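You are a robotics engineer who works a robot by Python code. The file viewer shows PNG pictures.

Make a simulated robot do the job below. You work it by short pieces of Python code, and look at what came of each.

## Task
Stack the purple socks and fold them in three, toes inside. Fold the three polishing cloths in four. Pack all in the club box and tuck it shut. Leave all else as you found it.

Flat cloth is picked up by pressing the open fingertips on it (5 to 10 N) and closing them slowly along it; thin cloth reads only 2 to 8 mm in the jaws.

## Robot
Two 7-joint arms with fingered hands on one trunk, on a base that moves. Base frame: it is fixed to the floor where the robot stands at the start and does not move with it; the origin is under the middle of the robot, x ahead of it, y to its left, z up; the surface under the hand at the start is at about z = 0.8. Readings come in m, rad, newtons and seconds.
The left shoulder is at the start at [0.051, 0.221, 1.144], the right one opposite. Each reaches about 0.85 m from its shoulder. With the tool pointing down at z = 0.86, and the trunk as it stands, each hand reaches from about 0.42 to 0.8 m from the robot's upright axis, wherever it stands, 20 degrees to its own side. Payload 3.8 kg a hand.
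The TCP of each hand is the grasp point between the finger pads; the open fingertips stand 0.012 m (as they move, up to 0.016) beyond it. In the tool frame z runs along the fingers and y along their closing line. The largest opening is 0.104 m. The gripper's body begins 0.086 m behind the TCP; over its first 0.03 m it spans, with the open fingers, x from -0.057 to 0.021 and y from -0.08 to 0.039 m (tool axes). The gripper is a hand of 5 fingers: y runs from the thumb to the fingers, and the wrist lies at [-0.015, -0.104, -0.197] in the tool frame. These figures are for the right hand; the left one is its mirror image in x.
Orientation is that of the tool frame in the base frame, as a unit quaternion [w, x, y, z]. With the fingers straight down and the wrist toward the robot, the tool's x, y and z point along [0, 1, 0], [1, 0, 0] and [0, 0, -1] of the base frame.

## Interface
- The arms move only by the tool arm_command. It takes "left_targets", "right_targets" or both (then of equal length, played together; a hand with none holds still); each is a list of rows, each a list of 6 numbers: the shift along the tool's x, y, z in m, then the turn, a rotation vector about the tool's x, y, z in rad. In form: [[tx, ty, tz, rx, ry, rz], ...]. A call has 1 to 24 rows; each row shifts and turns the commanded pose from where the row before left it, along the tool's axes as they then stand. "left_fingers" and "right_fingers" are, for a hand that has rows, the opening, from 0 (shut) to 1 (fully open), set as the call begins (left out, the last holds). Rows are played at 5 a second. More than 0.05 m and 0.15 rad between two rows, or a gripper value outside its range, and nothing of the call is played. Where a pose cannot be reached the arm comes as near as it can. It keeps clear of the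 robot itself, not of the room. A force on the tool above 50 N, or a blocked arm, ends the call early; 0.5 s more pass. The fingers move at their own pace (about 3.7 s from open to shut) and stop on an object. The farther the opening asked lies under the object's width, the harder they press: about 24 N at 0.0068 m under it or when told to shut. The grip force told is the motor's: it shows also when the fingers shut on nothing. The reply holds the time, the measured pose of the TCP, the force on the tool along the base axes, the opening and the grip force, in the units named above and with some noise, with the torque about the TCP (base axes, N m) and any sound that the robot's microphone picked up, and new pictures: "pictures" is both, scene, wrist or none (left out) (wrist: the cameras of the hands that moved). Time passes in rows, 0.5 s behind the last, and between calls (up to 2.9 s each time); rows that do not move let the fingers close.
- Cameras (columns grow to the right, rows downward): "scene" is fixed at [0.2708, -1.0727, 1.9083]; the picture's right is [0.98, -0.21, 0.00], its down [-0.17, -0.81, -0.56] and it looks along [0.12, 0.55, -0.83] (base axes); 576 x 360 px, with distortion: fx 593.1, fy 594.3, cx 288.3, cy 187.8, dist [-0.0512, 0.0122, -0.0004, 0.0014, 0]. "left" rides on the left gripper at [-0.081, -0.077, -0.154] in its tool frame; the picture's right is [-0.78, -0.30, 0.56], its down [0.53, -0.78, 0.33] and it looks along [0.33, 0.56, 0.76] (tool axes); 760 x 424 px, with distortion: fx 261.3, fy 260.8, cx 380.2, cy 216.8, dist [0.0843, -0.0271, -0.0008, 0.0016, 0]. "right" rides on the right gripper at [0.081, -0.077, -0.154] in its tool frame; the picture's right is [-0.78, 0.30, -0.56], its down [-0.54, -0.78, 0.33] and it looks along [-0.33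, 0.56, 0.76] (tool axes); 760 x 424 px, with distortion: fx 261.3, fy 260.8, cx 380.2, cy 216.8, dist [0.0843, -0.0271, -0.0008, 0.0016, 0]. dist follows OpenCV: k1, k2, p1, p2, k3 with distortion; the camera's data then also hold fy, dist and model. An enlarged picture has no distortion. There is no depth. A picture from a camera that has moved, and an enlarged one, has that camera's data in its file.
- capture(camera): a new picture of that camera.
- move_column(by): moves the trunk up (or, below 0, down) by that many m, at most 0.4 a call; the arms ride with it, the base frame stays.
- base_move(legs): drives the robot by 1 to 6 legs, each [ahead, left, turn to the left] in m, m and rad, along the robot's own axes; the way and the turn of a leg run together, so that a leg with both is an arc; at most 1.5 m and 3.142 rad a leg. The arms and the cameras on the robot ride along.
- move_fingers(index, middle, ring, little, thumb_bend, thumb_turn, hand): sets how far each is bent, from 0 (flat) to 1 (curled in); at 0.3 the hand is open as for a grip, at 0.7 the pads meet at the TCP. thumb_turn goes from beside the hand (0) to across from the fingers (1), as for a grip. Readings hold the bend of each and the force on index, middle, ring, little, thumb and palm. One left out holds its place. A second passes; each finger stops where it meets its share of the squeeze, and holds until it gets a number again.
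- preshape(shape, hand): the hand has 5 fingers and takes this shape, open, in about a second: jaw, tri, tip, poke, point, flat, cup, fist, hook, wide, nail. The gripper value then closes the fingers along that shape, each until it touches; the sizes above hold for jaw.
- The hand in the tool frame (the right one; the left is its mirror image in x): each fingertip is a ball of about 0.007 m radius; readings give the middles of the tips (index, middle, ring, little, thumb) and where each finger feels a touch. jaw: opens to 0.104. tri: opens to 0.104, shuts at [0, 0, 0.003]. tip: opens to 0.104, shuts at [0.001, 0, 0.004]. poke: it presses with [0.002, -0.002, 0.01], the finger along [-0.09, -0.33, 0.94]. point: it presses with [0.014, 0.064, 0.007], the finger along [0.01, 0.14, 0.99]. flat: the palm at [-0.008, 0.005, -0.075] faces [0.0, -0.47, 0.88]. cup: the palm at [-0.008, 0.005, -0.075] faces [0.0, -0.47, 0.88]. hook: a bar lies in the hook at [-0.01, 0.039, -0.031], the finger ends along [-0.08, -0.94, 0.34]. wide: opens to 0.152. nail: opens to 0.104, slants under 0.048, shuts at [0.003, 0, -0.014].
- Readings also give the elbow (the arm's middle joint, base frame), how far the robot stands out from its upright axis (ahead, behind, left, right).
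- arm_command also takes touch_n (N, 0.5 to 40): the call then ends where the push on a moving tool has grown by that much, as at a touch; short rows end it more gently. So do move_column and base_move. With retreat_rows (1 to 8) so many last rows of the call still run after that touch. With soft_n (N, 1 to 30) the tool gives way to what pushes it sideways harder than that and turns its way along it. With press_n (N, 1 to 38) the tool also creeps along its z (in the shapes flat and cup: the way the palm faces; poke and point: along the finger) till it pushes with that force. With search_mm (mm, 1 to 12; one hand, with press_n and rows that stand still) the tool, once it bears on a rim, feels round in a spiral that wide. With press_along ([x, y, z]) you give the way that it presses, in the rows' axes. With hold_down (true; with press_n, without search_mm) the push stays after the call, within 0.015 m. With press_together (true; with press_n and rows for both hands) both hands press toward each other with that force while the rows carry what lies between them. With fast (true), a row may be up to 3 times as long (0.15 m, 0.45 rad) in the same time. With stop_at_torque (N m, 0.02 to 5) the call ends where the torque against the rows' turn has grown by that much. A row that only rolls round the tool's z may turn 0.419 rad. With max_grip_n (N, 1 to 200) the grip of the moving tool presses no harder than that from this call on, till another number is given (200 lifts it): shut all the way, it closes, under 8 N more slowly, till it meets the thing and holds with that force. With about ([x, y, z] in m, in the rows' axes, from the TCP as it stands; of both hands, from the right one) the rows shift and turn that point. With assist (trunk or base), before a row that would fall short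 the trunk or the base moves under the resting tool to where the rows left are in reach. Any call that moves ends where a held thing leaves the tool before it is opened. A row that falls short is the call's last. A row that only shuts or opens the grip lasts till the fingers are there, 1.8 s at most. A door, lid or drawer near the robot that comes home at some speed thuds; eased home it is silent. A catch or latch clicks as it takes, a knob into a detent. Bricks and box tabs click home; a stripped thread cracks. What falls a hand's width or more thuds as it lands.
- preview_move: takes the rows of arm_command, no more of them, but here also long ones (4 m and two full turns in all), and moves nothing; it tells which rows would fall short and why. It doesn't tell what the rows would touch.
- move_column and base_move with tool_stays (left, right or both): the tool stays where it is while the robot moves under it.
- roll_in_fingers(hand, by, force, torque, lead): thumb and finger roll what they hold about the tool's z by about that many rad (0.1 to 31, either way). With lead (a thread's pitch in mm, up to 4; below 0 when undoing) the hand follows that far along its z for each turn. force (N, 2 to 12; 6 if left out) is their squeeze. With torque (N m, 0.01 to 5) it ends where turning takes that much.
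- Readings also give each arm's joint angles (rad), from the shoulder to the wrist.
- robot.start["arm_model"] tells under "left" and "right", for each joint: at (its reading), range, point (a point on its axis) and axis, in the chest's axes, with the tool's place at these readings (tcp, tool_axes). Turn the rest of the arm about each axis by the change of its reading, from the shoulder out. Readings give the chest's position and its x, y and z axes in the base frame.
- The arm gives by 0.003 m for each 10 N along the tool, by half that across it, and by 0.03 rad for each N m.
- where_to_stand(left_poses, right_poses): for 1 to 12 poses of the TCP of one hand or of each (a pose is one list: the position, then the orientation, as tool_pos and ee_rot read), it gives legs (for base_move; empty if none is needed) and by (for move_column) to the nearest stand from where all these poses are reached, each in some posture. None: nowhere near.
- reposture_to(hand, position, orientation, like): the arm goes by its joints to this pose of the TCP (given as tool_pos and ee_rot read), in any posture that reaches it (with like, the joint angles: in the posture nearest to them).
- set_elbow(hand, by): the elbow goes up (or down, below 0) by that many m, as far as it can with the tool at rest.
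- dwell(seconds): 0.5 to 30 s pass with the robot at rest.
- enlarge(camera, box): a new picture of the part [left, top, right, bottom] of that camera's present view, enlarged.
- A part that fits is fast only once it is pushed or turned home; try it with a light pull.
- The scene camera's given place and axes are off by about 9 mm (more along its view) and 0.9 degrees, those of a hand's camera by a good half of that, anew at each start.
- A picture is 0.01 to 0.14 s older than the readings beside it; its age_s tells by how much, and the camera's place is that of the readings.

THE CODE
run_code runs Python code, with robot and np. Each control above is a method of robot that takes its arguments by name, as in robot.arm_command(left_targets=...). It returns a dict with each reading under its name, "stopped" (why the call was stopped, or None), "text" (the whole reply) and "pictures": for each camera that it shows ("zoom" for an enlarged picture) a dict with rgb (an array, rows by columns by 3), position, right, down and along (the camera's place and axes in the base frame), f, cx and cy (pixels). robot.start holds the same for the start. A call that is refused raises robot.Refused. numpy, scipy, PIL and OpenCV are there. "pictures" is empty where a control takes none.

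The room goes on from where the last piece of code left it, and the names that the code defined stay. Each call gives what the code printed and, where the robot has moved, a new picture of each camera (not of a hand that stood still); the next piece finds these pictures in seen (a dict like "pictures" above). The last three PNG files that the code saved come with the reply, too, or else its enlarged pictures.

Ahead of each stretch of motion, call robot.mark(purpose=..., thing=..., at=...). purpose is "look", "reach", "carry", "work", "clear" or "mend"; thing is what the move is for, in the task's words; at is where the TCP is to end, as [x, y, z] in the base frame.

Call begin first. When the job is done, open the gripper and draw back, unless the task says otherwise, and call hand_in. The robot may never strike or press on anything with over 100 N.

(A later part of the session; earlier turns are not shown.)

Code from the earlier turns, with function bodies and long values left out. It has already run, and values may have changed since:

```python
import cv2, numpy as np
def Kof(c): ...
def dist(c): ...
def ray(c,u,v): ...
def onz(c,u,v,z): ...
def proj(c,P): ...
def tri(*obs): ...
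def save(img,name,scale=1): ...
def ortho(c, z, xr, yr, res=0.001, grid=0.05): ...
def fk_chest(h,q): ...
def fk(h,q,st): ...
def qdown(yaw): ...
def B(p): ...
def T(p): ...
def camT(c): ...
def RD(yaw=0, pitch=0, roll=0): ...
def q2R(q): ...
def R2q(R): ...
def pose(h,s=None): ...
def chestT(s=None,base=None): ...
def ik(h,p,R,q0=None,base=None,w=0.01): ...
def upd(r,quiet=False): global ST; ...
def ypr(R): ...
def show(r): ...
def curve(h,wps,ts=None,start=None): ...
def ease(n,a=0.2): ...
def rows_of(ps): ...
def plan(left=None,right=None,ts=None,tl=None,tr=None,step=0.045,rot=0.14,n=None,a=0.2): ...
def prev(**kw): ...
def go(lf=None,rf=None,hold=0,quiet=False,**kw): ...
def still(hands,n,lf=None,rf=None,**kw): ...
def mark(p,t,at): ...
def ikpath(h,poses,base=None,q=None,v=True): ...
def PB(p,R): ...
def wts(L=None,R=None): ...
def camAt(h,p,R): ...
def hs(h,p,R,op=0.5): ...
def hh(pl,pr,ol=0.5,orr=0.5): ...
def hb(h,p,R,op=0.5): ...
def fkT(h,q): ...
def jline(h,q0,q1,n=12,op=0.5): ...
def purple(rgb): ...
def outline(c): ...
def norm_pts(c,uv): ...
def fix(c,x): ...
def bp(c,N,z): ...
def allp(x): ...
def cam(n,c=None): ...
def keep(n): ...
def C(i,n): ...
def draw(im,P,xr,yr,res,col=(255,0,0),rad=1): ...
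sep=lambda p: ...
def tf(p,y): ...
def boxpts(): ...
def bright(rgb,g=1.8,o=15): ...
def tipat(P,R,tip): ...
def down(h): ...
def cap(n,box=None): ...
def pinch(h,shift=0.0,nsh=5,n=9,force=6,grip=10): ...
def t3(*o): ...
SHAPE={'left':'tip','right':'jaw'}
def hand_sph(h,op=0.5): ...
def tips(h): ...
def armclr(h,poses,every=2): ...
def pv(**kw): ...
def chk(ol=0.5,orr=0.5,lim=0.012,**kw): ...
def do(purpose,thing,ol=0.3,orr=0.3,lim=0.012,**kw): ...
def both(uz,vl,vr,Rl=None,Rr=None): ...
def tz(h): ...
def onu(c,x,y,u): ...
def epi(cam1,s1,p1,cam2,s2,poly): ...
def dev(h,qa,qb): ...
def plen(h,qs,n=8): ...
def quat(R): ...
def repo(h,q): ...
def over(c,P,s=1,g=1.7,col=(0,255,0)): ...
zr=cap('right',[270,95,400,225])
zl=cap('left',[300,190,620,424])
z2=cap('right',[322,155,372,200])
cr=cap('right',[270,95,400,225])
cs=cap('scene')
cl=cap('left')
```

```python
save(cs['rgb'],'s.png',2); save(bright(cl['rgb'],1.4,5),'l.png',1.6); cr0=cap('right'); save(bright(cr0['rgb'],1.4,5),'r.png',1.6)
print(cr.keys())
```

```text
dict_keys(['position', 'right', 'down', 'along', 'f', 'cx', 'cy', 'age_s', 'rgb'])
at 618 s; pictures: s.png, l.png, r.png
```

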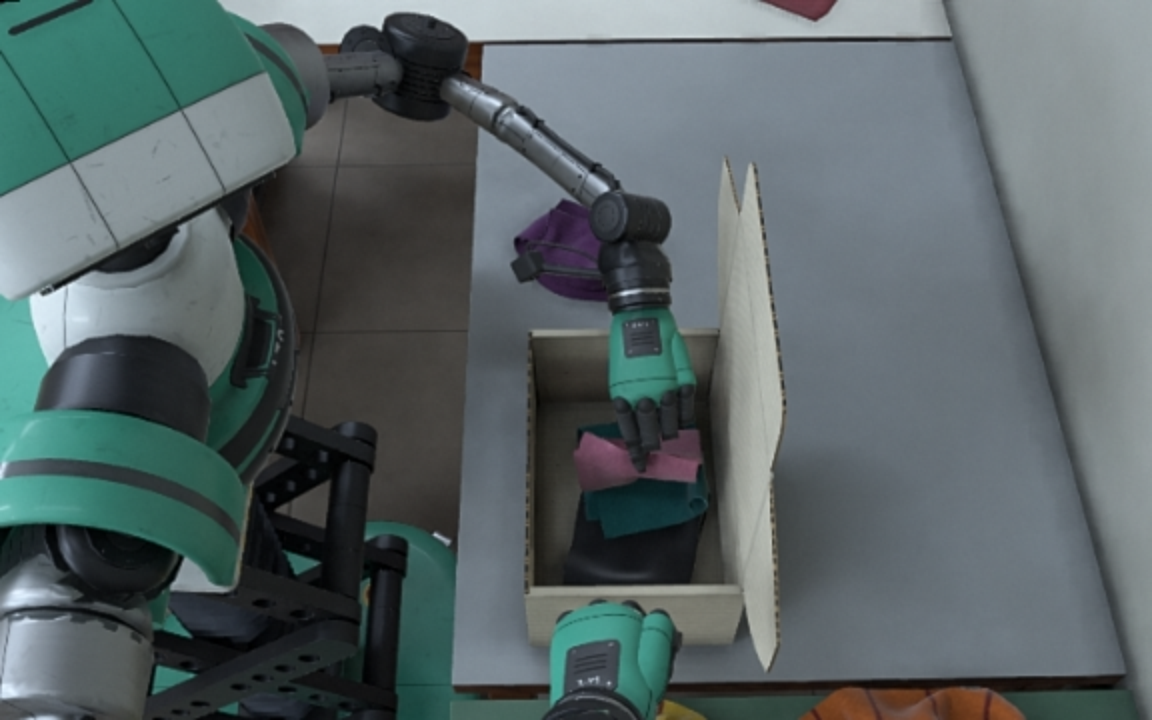

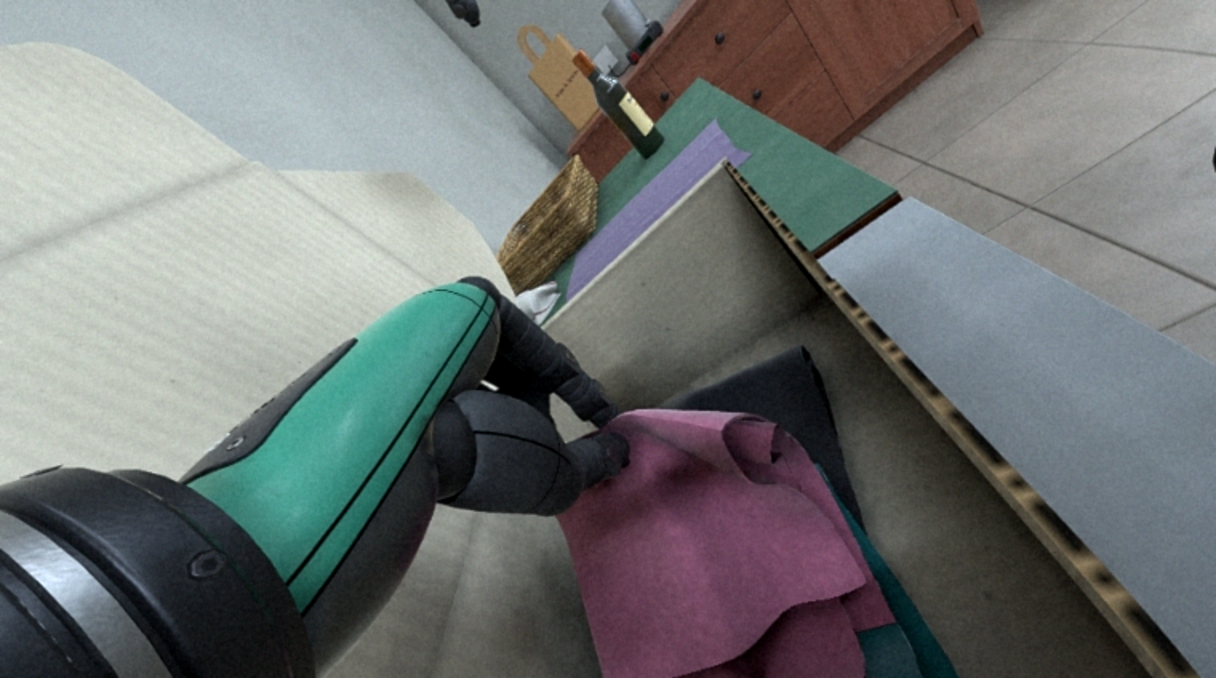

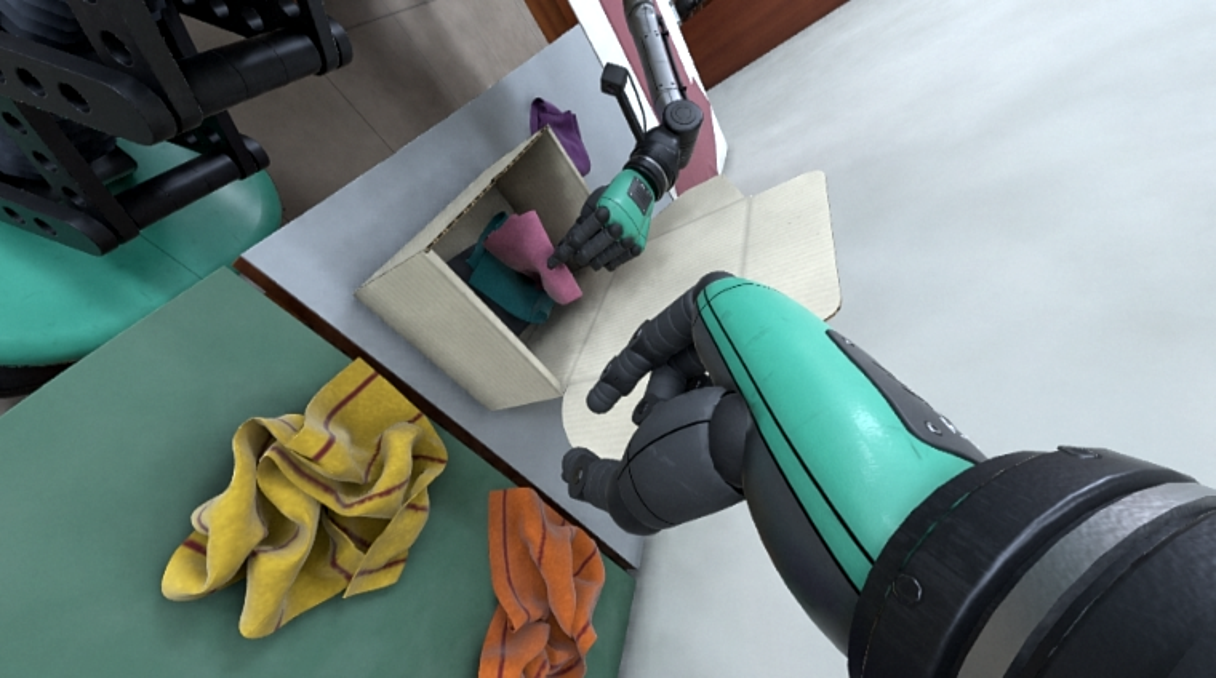

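```python
r=do('carry','pink polishing cloth',ol=0.0,orr=0.18,lim=0.008,left=[(np.array([0.527,-0.462,0.912]),RD(-90,22,6))],step=0.012,pictures='none')
cr=cap('right',[270,95,400,225]); cl=cap('left',[300,200,620,424])
```

```text
hand-hand 0.249 | box L 0.036 R 0.119 | min z L 0.899 R 1.092 | arm {'left': (0.054, array([ 0.98,  0.71, -1.08,  1.89,  1.63, -0.81, -0.78]))}
4 rows: every row is in reach
t 618.8 stopped: None
  left [ 0.5266 -0.4627  0.9113] [-89.9  21.6   6.2] F [ 0.6 -0.3 -0.5] w 0.0 g 13.6 ff [0.1, 0.0, 0.0, 0.0, 0.1, 0.1]
  right [ 0.5008 -0.7202  1.1045] [ 95.    5.  -18.1] F [-0.2  0.7 -0.4] w 0.0196 g 0.1 ff [0.1, 0.1, 0.0, 0.0, 0.0, 0.0]
  > left joints allow a turn about the tool's z of: [2.793, -2.269]
at 619 s; pictures: scene, left, 1004_zoom.png, 1005_zoom.png
```

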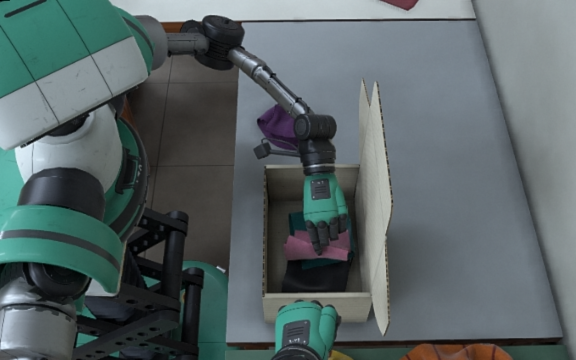

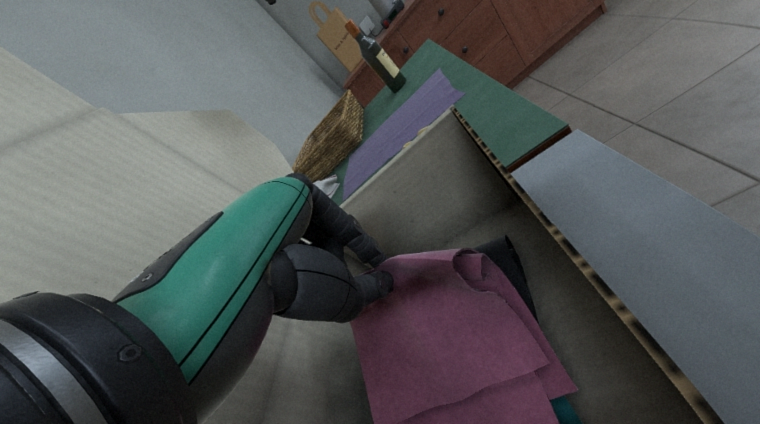

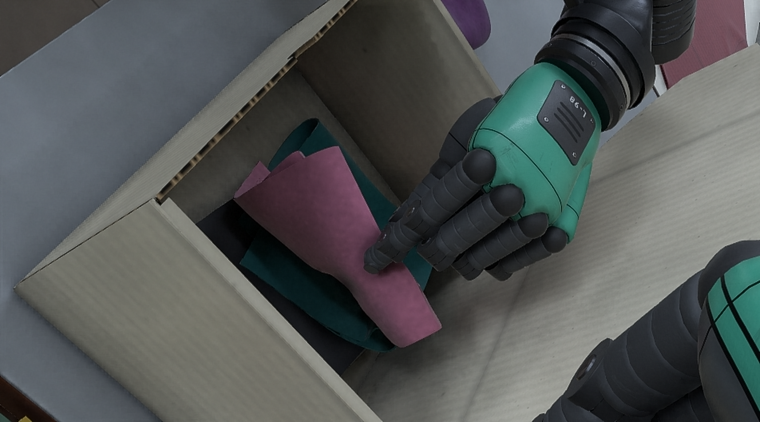

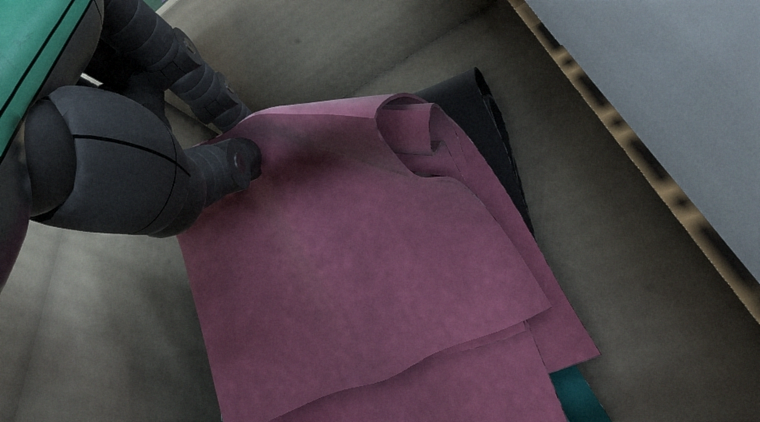

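```python
cs=cap('scene',[270,190,380,300]); cl=cap('left',[340,300,600,424])
```

```text
at 619 s; pictures: 1007_zoom.png, 1008_zoom.png
```

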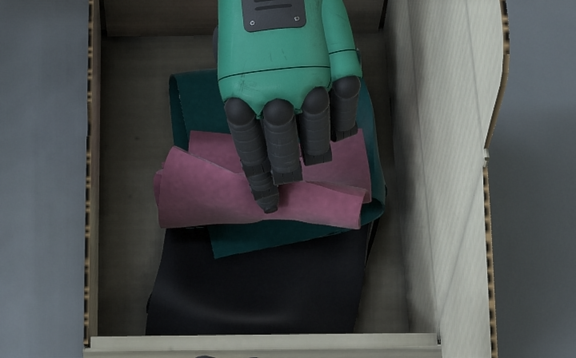

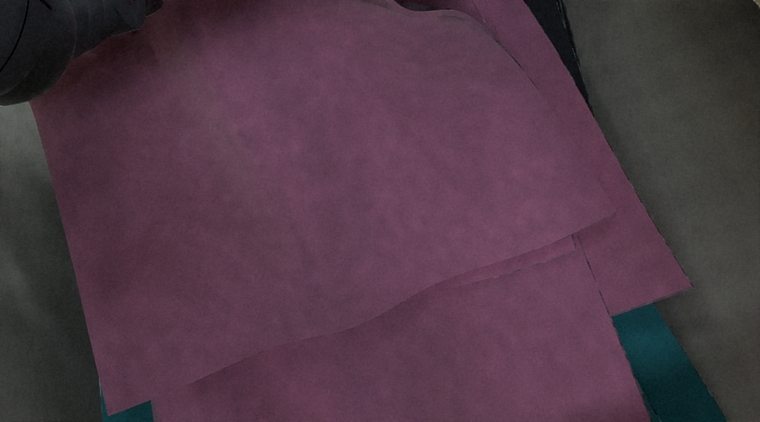

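```python
print('top near',t3((cs,1,175,146),(cl,1,615,212),(cr,1,338,146)))
print('bottom near',onz(cl,692,288,0.825), onz(cs,191,131,0.825), onz(cs,360,129,0.825))
print('roll near', t3((cs,1,160,228),(cr,1,236,198)), 'roll far',t3((cs,1,360,229),(cr,1,402,347)), t3((cs,1,364,190),(cr,1,441,328)))
print(tips('left'))
for z in (0.86,0.85,0.84,0.83): print(z,onz(cl,108,414,z))
```

```text
top near (array([ 0.472 , -0.3979,  0.8571]), [0.0097, 0.008, 0.0094])
bottom near [ 0.4656 -0.3904  0.825 ] [ 0.4858 -0.3795  0.825 ] [ 0.5942 -0.3789  0.825 ]
roll near (array([ 0.4634, -0.4429,  0.8169]), [0.0026, 0.0026]) roll far (array([ 0.5839, -0.4681,  0.865 ]), [0.0027, 0.0027]) (array([ 0.5858, -0.4566,  0.891 ]), [0.0015, 0.0015])
[[ 0.526  -0.4705  0.9089]
 [ 0.5285 -0.457   0.9058]]
0.86 [ 0.5815 -0.3891  0.86  ]
0.85 [ 0.5915 -0.3924  0.85  ]
0.84 [ 0.6014 -0.3957  0.84  ]
0.83 [ 0.6114 -0.399   0.83  ]
at 619 s; pictures: none, as the robot has not moved
```

```python
r=do('carry','pink polishing cloth',ol=0.0,orr=0.18,lim=0.008,left=[(np.array([0.529,-0.474,0.872]),RD(-90,17,5))],step=0.012,pictures='none')
cr=cap('right',[260,95,390,225]); cl=cap('left',[300,200,620,424]); cs=cap('scene',[270,190,380,300])
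```

```text
hand-hand 0.247 | box L 0.035 R 0.119 | min z L 0.859 R 1.092 | arm {'left': (0.049, array([ 0.99,  0.63, -1.15,  1.81,  1.54, -0.83, -0.74]))}
5 rows: every row is in reach
t 620.4 stopped: None
  left [ 0.5292 -0.4734  0.872 ] [-89.9  17.2   4.7] F [ 0.7 -0.9 -0.4] w 0.0 g 13.6 ff [0.1, 0.0, 0.0, 0.0, 0.0, 0.0]
  right [ 0.5008 -0.7203  1.1045] [ 95.    5.  -18.1] F [-0.1  0.6 -0.4] w 0.0196 g 0.0 ff [0.0, 0.0, 0.0, 0.0, 0.0, 0.0]
  > left joints allow a turn about the tool's z of: [2.618, -2.443]
at 620 s; pictures: scene, left, 1011_zoom.png, 1012_zoom.png, 1013_zoom.png
```

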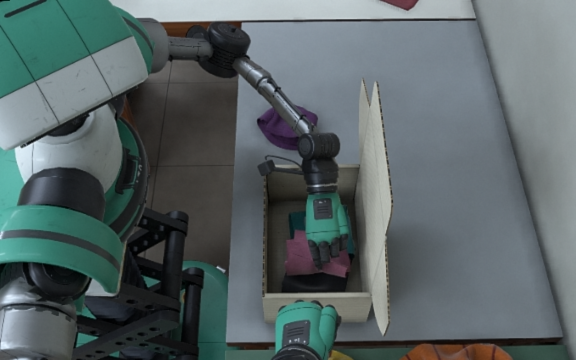

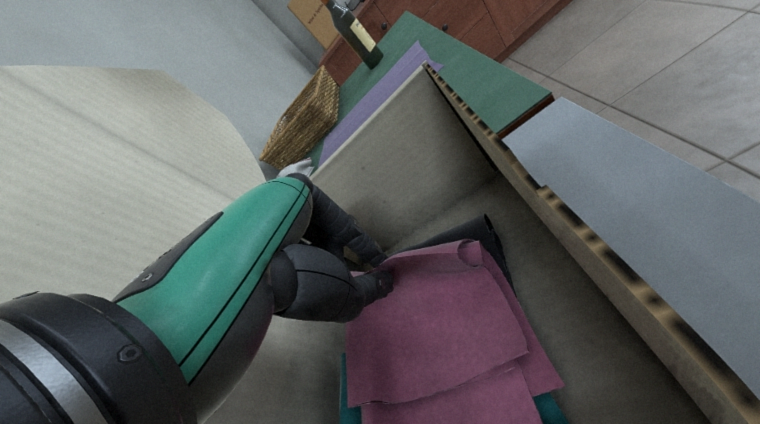

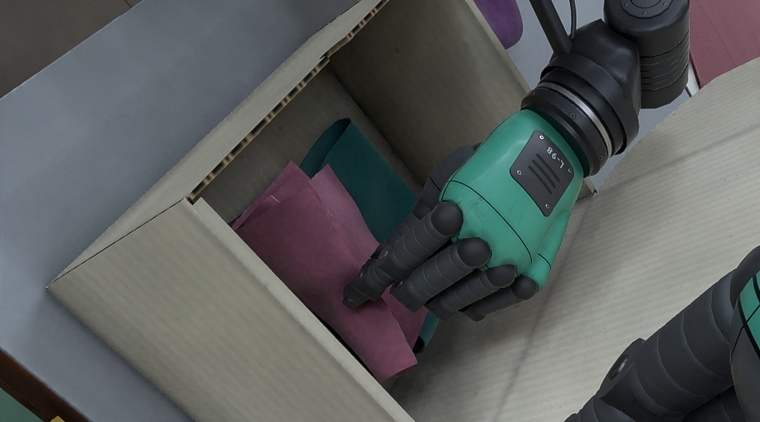

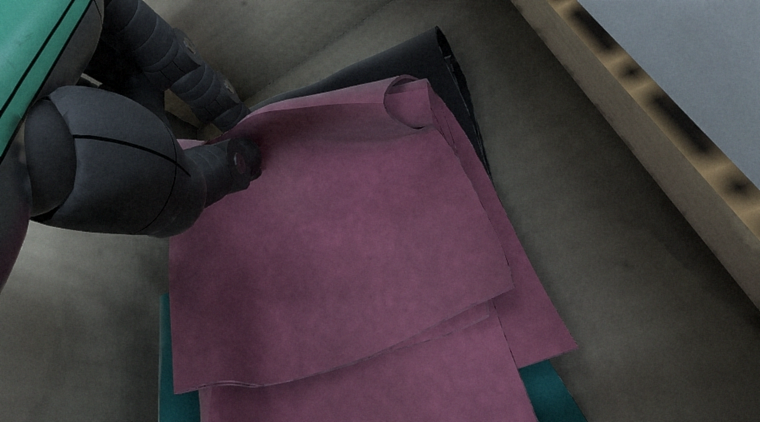

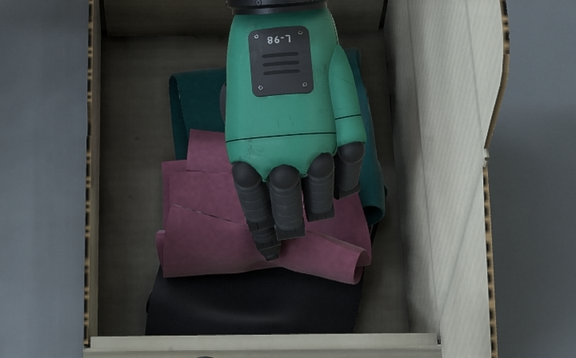

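```python
print('top near',t3((cl,1,514,290),(cr,1,268,194)), onz(cl,514,290,0.828))
print('top far',[onz(cl,173,392,z) for z in (0.83,0.84)])
print('bottom near',t3((cl,1,578,349),(cr,1,291,161),(cs,1,162,162)))
print('inner near',t3((cr,1,329,165),(cs,1,191,131)))
print('roll near',t3((cl,1,402,76),(cs,1,163,277)))
print('roll far',t3((cr,1,385,380),(cs,1,357,282)),t3((cr,1,418,362),(cs,1,364,250)))
```

```text
top near (array([ 0.4723, -0.4159,  0.7939]), [0.008, 0.008]) [ 0.4722 -0.4056  0.828 ]
top far [array([ 0.6054, -0.4134,  0.83  ]), array([ 0.5945, -0.4098,  0.84  ])]
bottom near (array([ 0.4649, -0.393 ,  0.806 ]), [0.0041, 0.0062, 0.0024])
inner near (array([ 0.4832, -0.3612,  0.7958]), [0.0032, 0.0032])
roll near (array([ 0.4706, -0.4844,  0.8321]), [0.0032, 0.0032])
roll far (array([ 0.5836, -0.4868,  0.8314]), [0.0027, 0.0027]) (array([ 0.5866, -0.4752,  0.8521]), [0.0032, 0.0032])
at 620 s; pictures: none, as the robot has not moved
```

```python
r=do('carry','pink polishing cloth',ol=0.0,orr=0.18,lim=0.008,left=[(np.array([0.530,-0.466,0.884]),RD(-90,19,5)),(np.array([0.531,-0.454,0.880]),RD(-90,19,5)),(np.array([0.531,-0.452,0.868]),RD(-90,18,5))],step=0.008,pictures='none')
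cr=cap('right',[260,95,390,225]); cl=cap('left',[300,200,620,424]); cs=cap('scene',[270,190,380,300])
```

```text
hand-hand 0.249 | box L 0.033 R 0.119 | min z L 0.855 R 1.092 | arm {'left': (0.047, array([ 0.97,  0.7 , -1.14,  1.82,  1.62, -0.82, -0.83]))}
8 rows: every row is in reach
t 622.5 stopped: None
  left [ 0.5305 -0.4522  0.8687] [-90.1  18.    5.2] F [ 0.8 -0.9 -0.2] w 0.0 g 14.6 ff [0.1, 0.0, 0.0, 0.0, 0.0, 0.0]
  right [ 0.5008 -0.7202  1.1046] [ 95.    5.  -18.1] F [-0.1  0.7 -0.2] w 0.0196 g 0.1 ff [0.1, 0.0, 0.0, 0.1, 0.0, 0.0]
  > left joints allow a turn about the tool's z of: [2.618, -2.443]
at 623 s; pictures: scene, left, 1017_zoom.png, 1018_zoom.png, 1019_zoom.png
```

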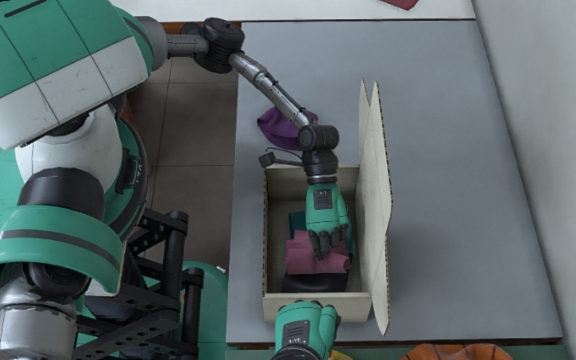

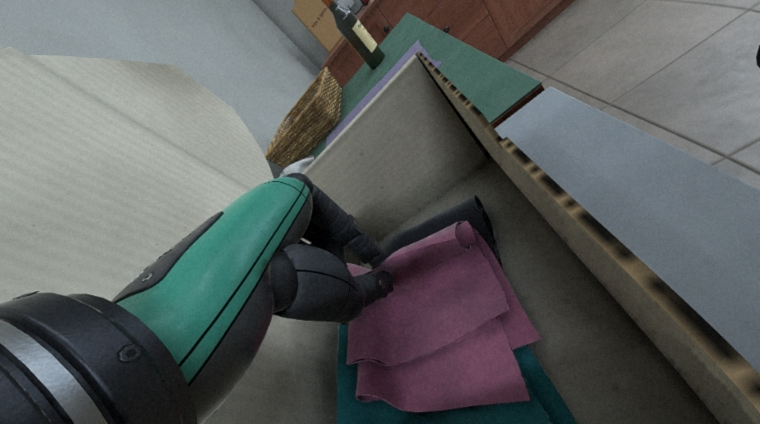

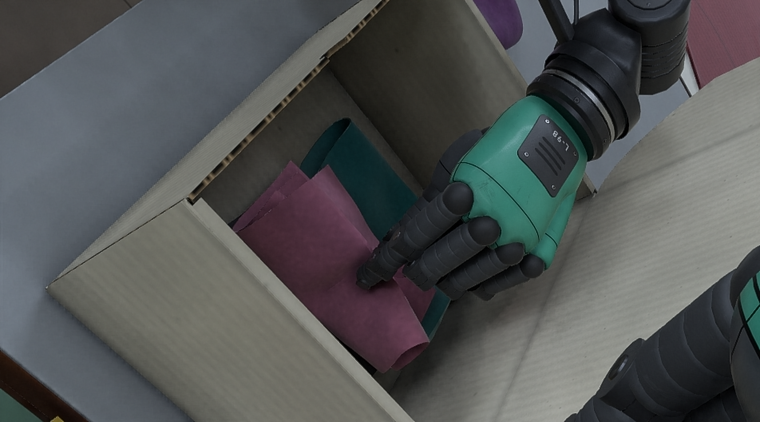

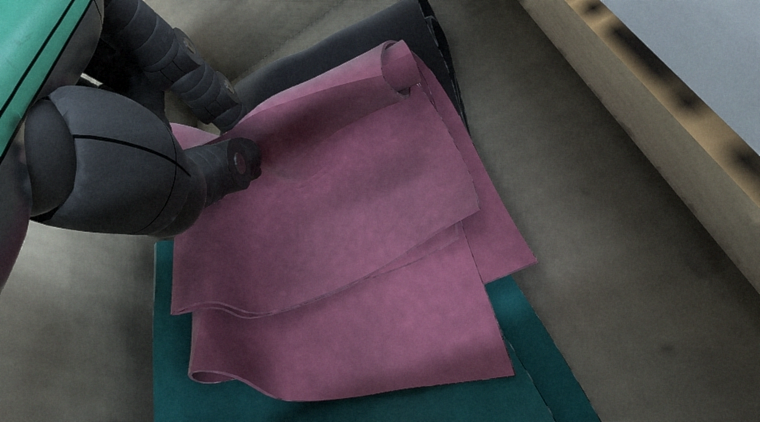

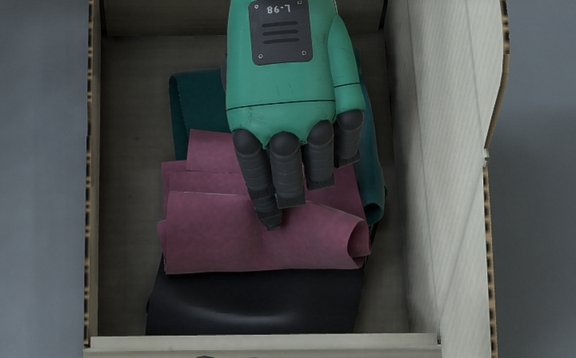

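```python
for n,(x,y),z in [('top far',(171,314),0.832),('low far',(188,377),0.828),('top near',(480,210),0.826),('inner near',(514,375),0.823),('bottom near',(538,262),0.82),('roll near',(400,42),0.84)]:
    print(n,onz(cl,x,y,z))
print(t3((cl,1,514,375),(cs,1,191,130)),t3((cl,1,538,262),(cs,1,162,162)),t3((cl,1,514,375),(cr,1,329,165)),t3((cl,1,538,262),(cr,1,291,161)))
print(t3((cl,1,480,210),(cs,1,171,175)))
```

```text
top far [ 0.6025 -0.4181  0.832 ]
low far [ 0.5972 -0.395   0.828 ]
top near [ 0.4721 -0.4066  0.826 ]
inner near [ 0.4835 -0.3674  0.823 ]
bottom near [ 0.4657 -0.3901  0.82  ]
roll near [ 0.4677 -0.4676  0.84  ]
(array([ 0.4866, -0.3703,  0.8108]), [0.0007, 0.0007]) (array([ 0.4673, -0.3937,  0.8101]), [0.0003, 0.0003]) (array([ 0.4827, -0.3706,  0.8084]), [0.005, 0.005]) (array([ 0.4634, -0.3945,  0.8067]), [0.0048, 0.0048])
(array([ 0.473, -0.409,  0.821]), [0.0003, 0.0003])
at 623 s; pictures: none, as the robot has not moved
```

```python
r=do('carry','pink polishing cloth',ol=0.0,orr=0.18,lim=0.008,left=[(np.array([0.530,-0.472,0.859]),RD(-90,10,5)),(np.array([0.530,-0.487,0.845]),RD(-90,2,5))],step=0.010,pictures='none')
cr=cap('right',[260,95,390,225]); cl=cap('left',[300,200,620,424]); cs=cap('scene',[270,190,380,300])
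```

```text
hand-hand 0.234 | box L 0.034 R 0.119 | min z L 0.833 R 1.092 | arm {'left': (0.048, array([ 1.12,  0.49, -1.28,  1.73,  1.32, -0.99, -0.52]))}
6 rows: every row is in reach
t 624.1 stopped: None
  left [ 0.5306 -0.4868  0.8447] [-89.8   2.    5.3] F [ 0.6 -0.7 -0.1] w 0.0 g 14.3 ff [0.0, 0.0, 0.0, 0.0, 0.0, 0.1]
  right [ 0.5008 -0.7202  1.1046] [ 95.    5.  -18.1] F [-0.1  0.7 -0.4] w 0.0196 g 0.0 ff [0.0, 0.1, 0.0, 0.0, 0.0, 0.0]
  > left joints allow a turn about the tool's z of: [2.618, -2.094]
at 624 s; pictures: scene, left, 1023_zoom.png, 1024_zoom.png, 1025_zoom.png
```

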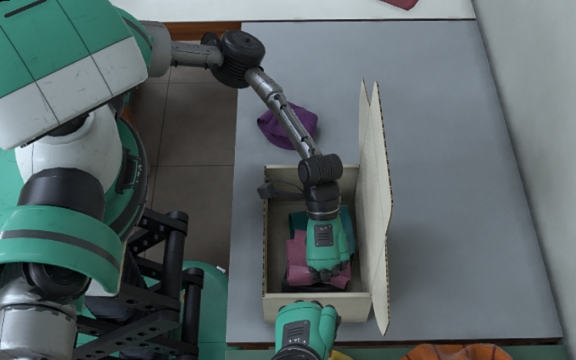

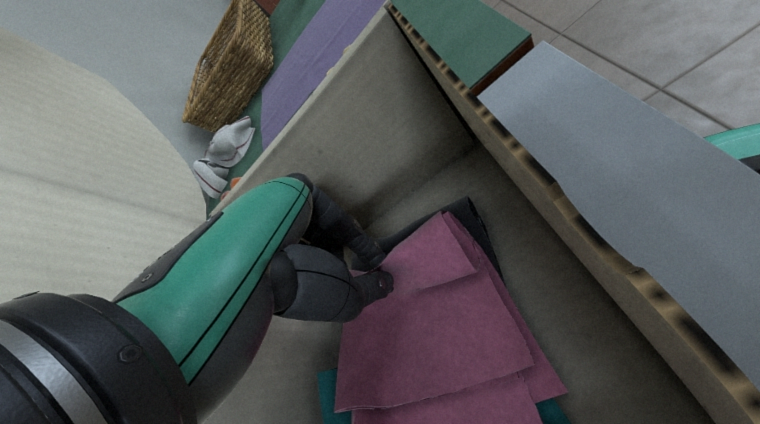

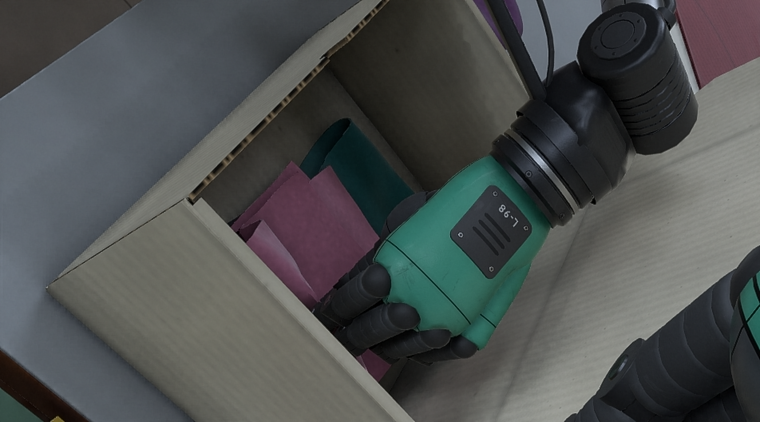

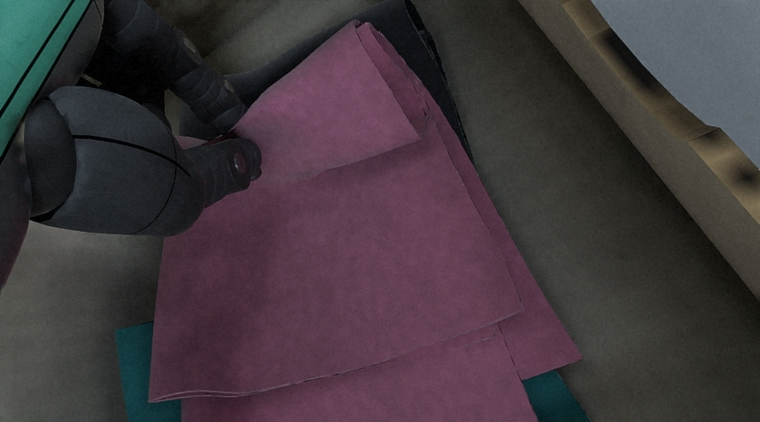

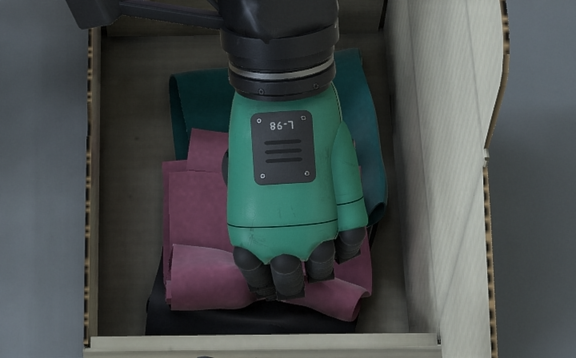

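```python
r=do('carry','pink polishing cloth',ol=0.0,orr=0.18,lim=0.008,left=[(np.array([0.530,-0.497,0.834]),RD(-90,0,4)),(np.array([0.530,-0.499,0.818]),RD(-90,0,4))],step=0.004,touch_n=2.0,pictures='none')
cl=cap('left',[300,200,620,424]); cs=cap('scene',[270,190,380,300]); print(tips('left'))
```

```text
hand-hand 0.231 | box L 0.018 R 0.119 | min z L 0.806 R 1.092 | arm {'left': (0.045, array([ 1.11,  0.42, -1.32,  1.64,  1.29, -0.99, -0.52]))}
11 rows: every row is in reach
t 626.5 stopped: stopped in row 10 (left hand): the force on the tool changed by as much as was asked; the commanded pose now lies on the row's line, as far along as the tool got
  left [ 0.5297 -0.4989  0.8271] [-90.1  -0.    3.8] F [ 0.8 -0.8 -0.1] w 0.0 g 13.6 ff [0.0, 0.0, 0.1, 0.0, 0.0, 0.1]
  right [ 0.5009 -0.7203  1.1044] [ 95.    5.  -18.1] F [-0.2  0.7 -0.2] w 0.0196 g 0.0 ff [0.0, 0.0, 0.0, 0.0, 0.1, 0.1]
  > left joints allow a turn about the tool's z of: [2.443, -2.269]
  > stopped in row 10 (left hand): the force on the tool changed by as much as was asked; the commanded pose now lies on the row's line, as far along as the tool got
[[ 0.5289 -0.5052  0.822 ]
 [ 0.5315 -0.4916  0.824 ]]
at 627 s; pictures: scene, left, 1029_zoom.png, 1030_zoom.png
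```

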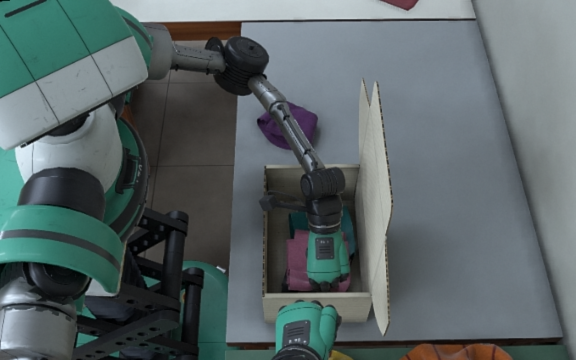

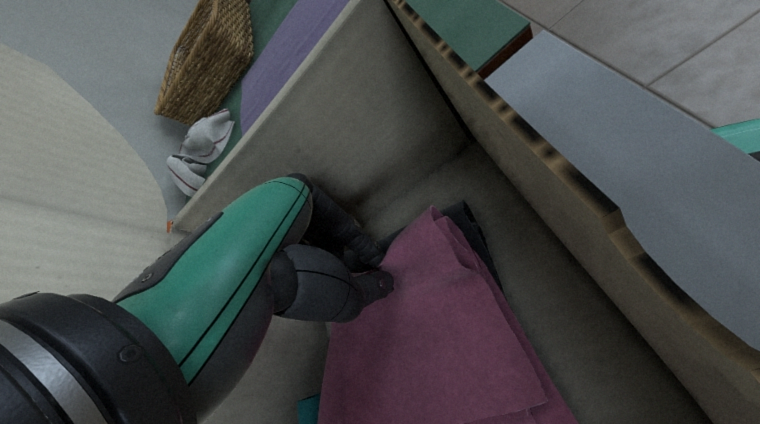

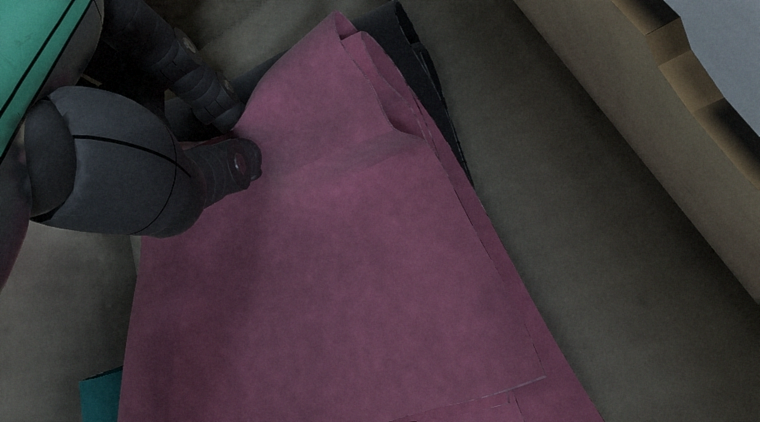

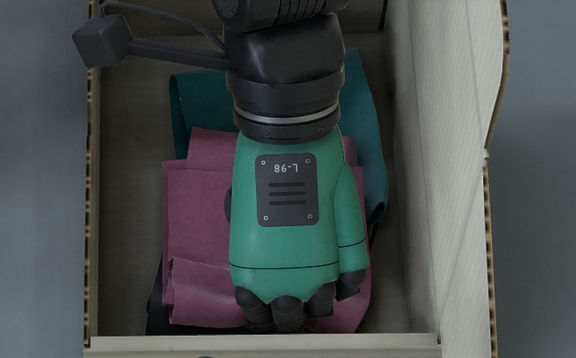

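```python
p,R=pose('left'); d=R.T@np.array([0,0.016/5,0])
mark('work','pink polishing cloth',p+np.array([0,0.016,0]))
r=upd(robot.arm_command(left_targets=[[*map(float,d),0,0,0]]*5+[[0.]*6]*1,left_fingers=0.31,press_n=1.5,press_along=down('left')))
cl=cap('left',[300,200,620,424]); cs=cap('scene',[270,190,380,300]); print(tips('left'))
```

```text
t 628.1 stopped: None
  left [ 0.5298 -0.483   0.8253] [-90.1  -0.    3.8] F [ 0.7 -0.8  0. ] w 0.0332 g 0.1 ff [0.0, 0.0, 0.1, 0.0, 0.0, 0.1]
  right [ 0.5007 -0.7202  1.1046] [ 95.    5.  -18.1] F [-0.3  0.8 -0.3] w 0.0196 g 0.0 ff [0.1, 0.1, 0.0, 0.0, 0.0, 0.0]
  > left joints allow a turn about the tool's z of: [2.618, -2.269]
[[ 0.5301 -0.5071  0.8211]
 [ 0.5309 -0.4584  0.8223]]
at 628 s; pictures: scene, left, 1033_zoom.png, 1034_zoom.png
```

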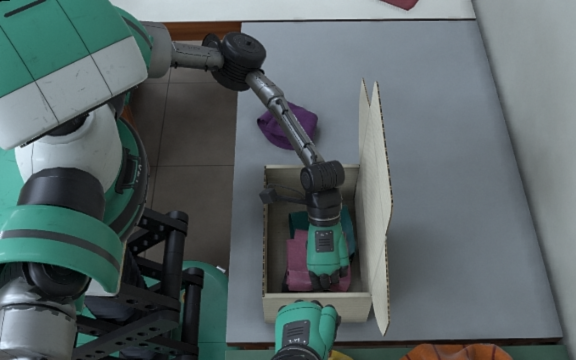

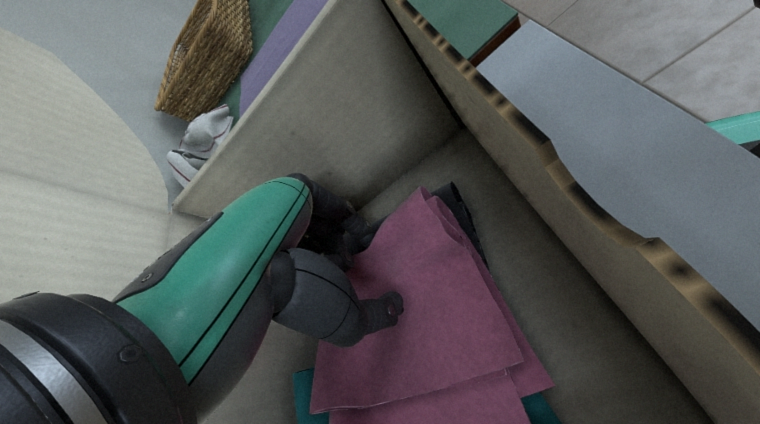

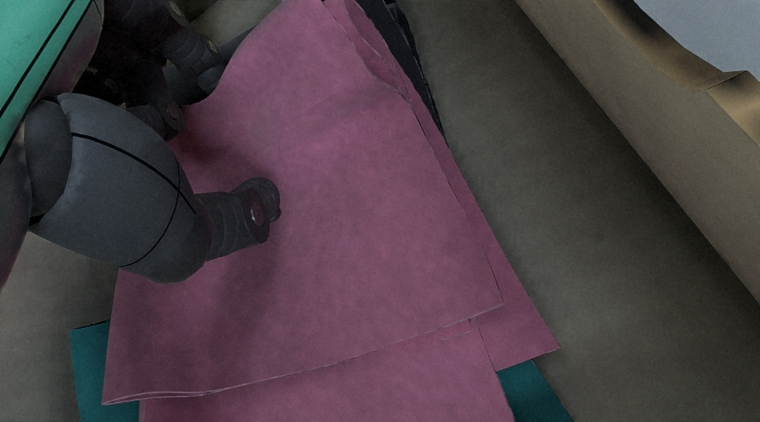

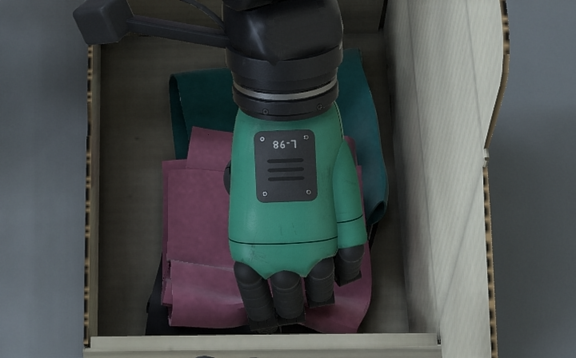

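```python
cr=cap('right',[260,95,390,225])
for n,(x,y),z in [('top far',(103,403),0.82),('top near',(503,302),0.815),('bottom near',(560,349),0.811)]:
    print(n,onz(cl,x,y,z))
for n,(x,y),z in [('inner near',(191,127),0.811),('bottom near',(162,161),0.811),('roll near',(171,326),0.825),('roll far',(357,332),0.825),('low far',(355,135),0.822),('band',(171,261),0.825)]:
    print(n,onz(cs,x,y,z))
```

```text
top far [ 0.6244 -0.4177  0.82  ]
top near [ 0.4748 -0.403   0.815 ]
bottom near [ 0.4691 -0.3902  0.811 ]
inner near [ 0.4859 -0.3685  0.811 ]
bottom near [ 0.467  -0.3935  0.811 ]
roll near [ 0.4722 -0.5142  0.825 ]
roll far [ 0.584  -0.5189  0.825 ]
low far [ 0.591  -0.3816  0.822 ]
band [ 0.4725 -0.4711  0.825 ]
at 628 s; pictures: 1036_zoom.png
```

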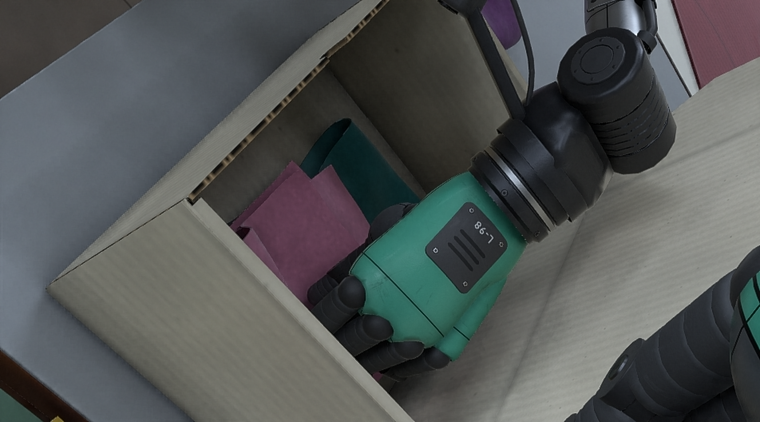

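```python
p,R=pose('left'); th=R.T@(tips('left')[1]-p); print(th)
R1=RD(-90,15,3)
P=lambda v,z:np.array([0.525,v,z])-R1@th
r=do('work','pink polishing cloth',ol=0.31,orr=0.18,lim=0.006,left=[(P(-0.470,0.827),R1),(P(-0.476,0.822),R1)],step=0.008,rot=0.1,pictures='none')
r=still(['left'],4,press_n=3,press_along=down('left'))
print(tips('left'))
cl=cap('left',[300,200,620,424])
```

```text
[ 0.0008 -0.0246  0.0031]
hand-hand 0.248 | box L 0.017 R 0.119 | min z L 0.813 R 1.092 | arm {'left': (0.037, array([ 0.98,  0.53, -1.22,  1.7 ,  1.49, -0.81, -0.74]))}
6 rows: every row is in reach
t 629.7 stopped: None
  left [ 0.5237 -0.499   0.8317] [-89.8  14.7   2.9] F [ 0.9 -0.6  0. ] w 0.0332 g 0.2 ff [0.0, 0.0, 0.0, 0.1, 0.0, 0.0]
  right [ 0.5008 -0.7203  1.1045] [ 95.    5.  -18.1] F [-0.1  0.7 -0.2] w 0.0196 g 0.1 ff [0.0, 0.1, 0.0, 0.0, 0.0, 0.1]
  > left joints allow a turn about the tool's z of: [2.618, -2.443]
t 631.0 stopped: None
  left [ 0.5239 -0.4989  0.8276] [-89.8  14.7   2.9] F [ 0.3 -0.1  1.2] w 0.0328 g 0.1 ff [0.1, 0.1, 0.0, 0.1, 0.0, 0.0]
  right [ 0.5006 -0.7201  1.1046] [ 95.    5.  -18.1] F [-0.2  0.8 -0.4] w 0.0196 g 0.1 ff [0.1, 0.1, 0.0, 0.0, 0.0, 0.0]
  > left joints allow a turn about the tool's z of: [2.618, -2.443]
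[[ 0.5241 -0.5233  0.8297]
 [ 0.5234 -0.4762  0.818 ]]
at 631 s; pictures: scene, left, 1040_zoom.png
```

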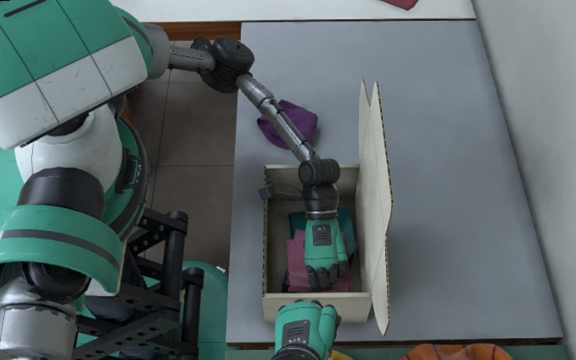

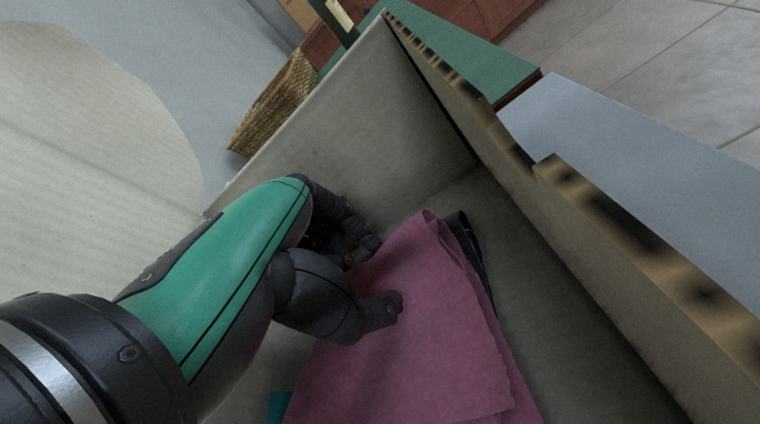

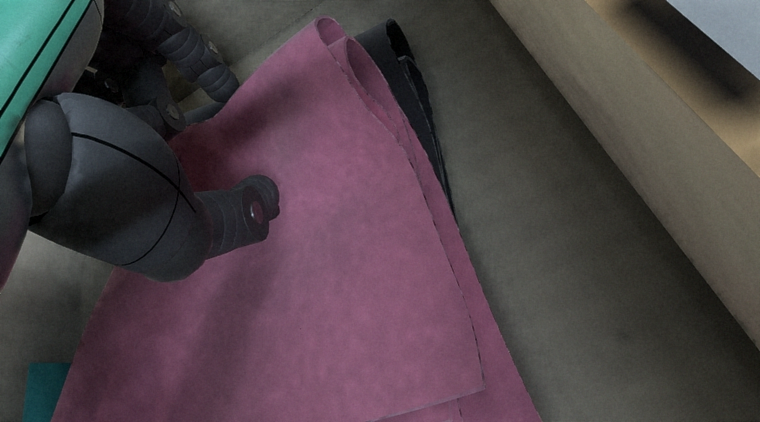

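```python
p,R=pose('left'); d=R.T@np.array([0,0.020/5,0])
mark('work','pink polishing cloth',p+np.array([0,0.020,0]))
r=upd(robot.arm_command(left_targets=[[*map(float,d),0,0,0]]*5,press_n=2.5,press_along=down('left')))
cl=cap('left',[300,200,620,424]); cs=cap('scene',[270,190,380,300]); print(tips('left'))
```

```text
t 632.5 stopped: None
  left [ 0.524  -0.4794  0.827 ] [-89.9  14.8   2.9] F [ 0.6 -2.6  2.9] w 0.0326 g 0.1 ff [0.0, 0.0, 0.0, 0.0, 0.0, 0.1]
  right [ 0.5004 -0.7204  1.1046] [ 95.    5.  -18.1] F [-0.3  0.8 -0.3] w 0.0196 g 0.1 ff [0.0, 0.1, 0.1, 0.1, 0.0, 0.1]
  > left joints allow a turn about the tool's z of: [2.618, -2.443]
[[ 0.5243 -0.5037  0.8291]
 [ 0.5234 -0.4582  0.8183]]
at 633 s; pictures: scene, left, 1043_zoom.png, 1044_zoom.png
```

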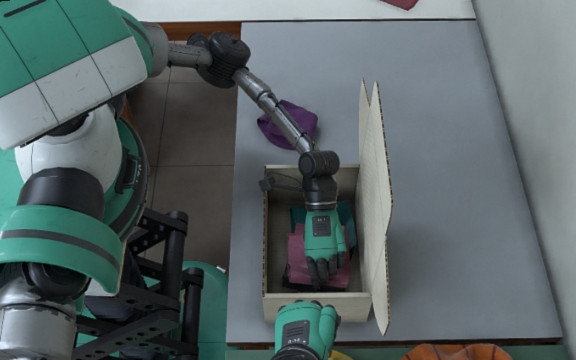

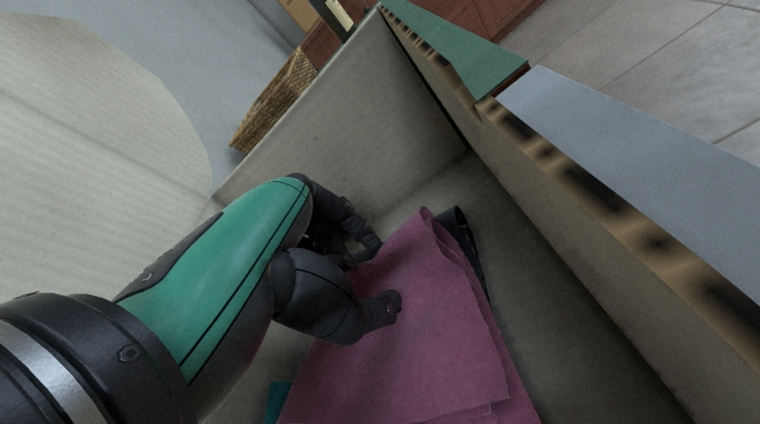

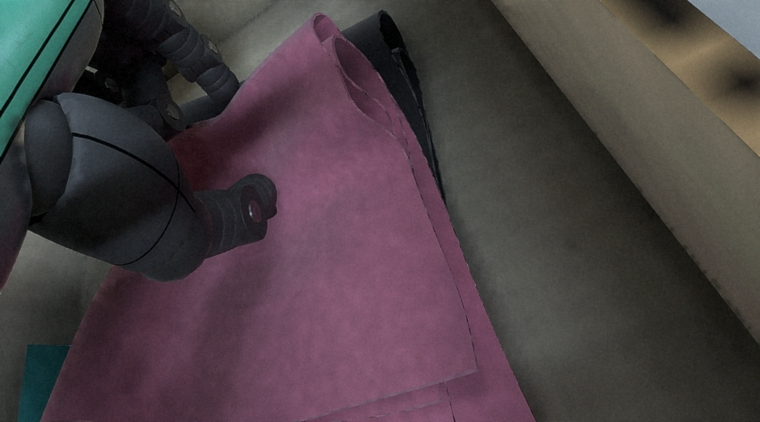

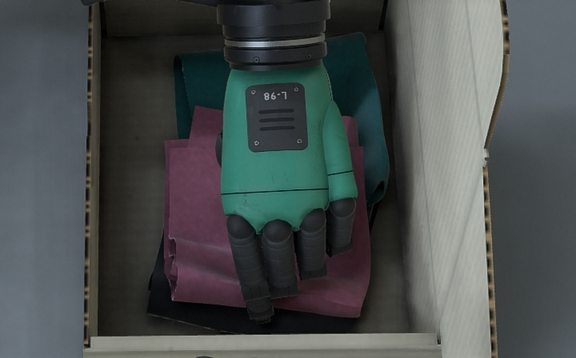

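```python
print(SHAPE)
cs=cap('scene',[235,85,325,165])
```

```text
{'left': 'tip', 'right': 'tip'}
at 633 s; pictures: 1046_zoom.png
```

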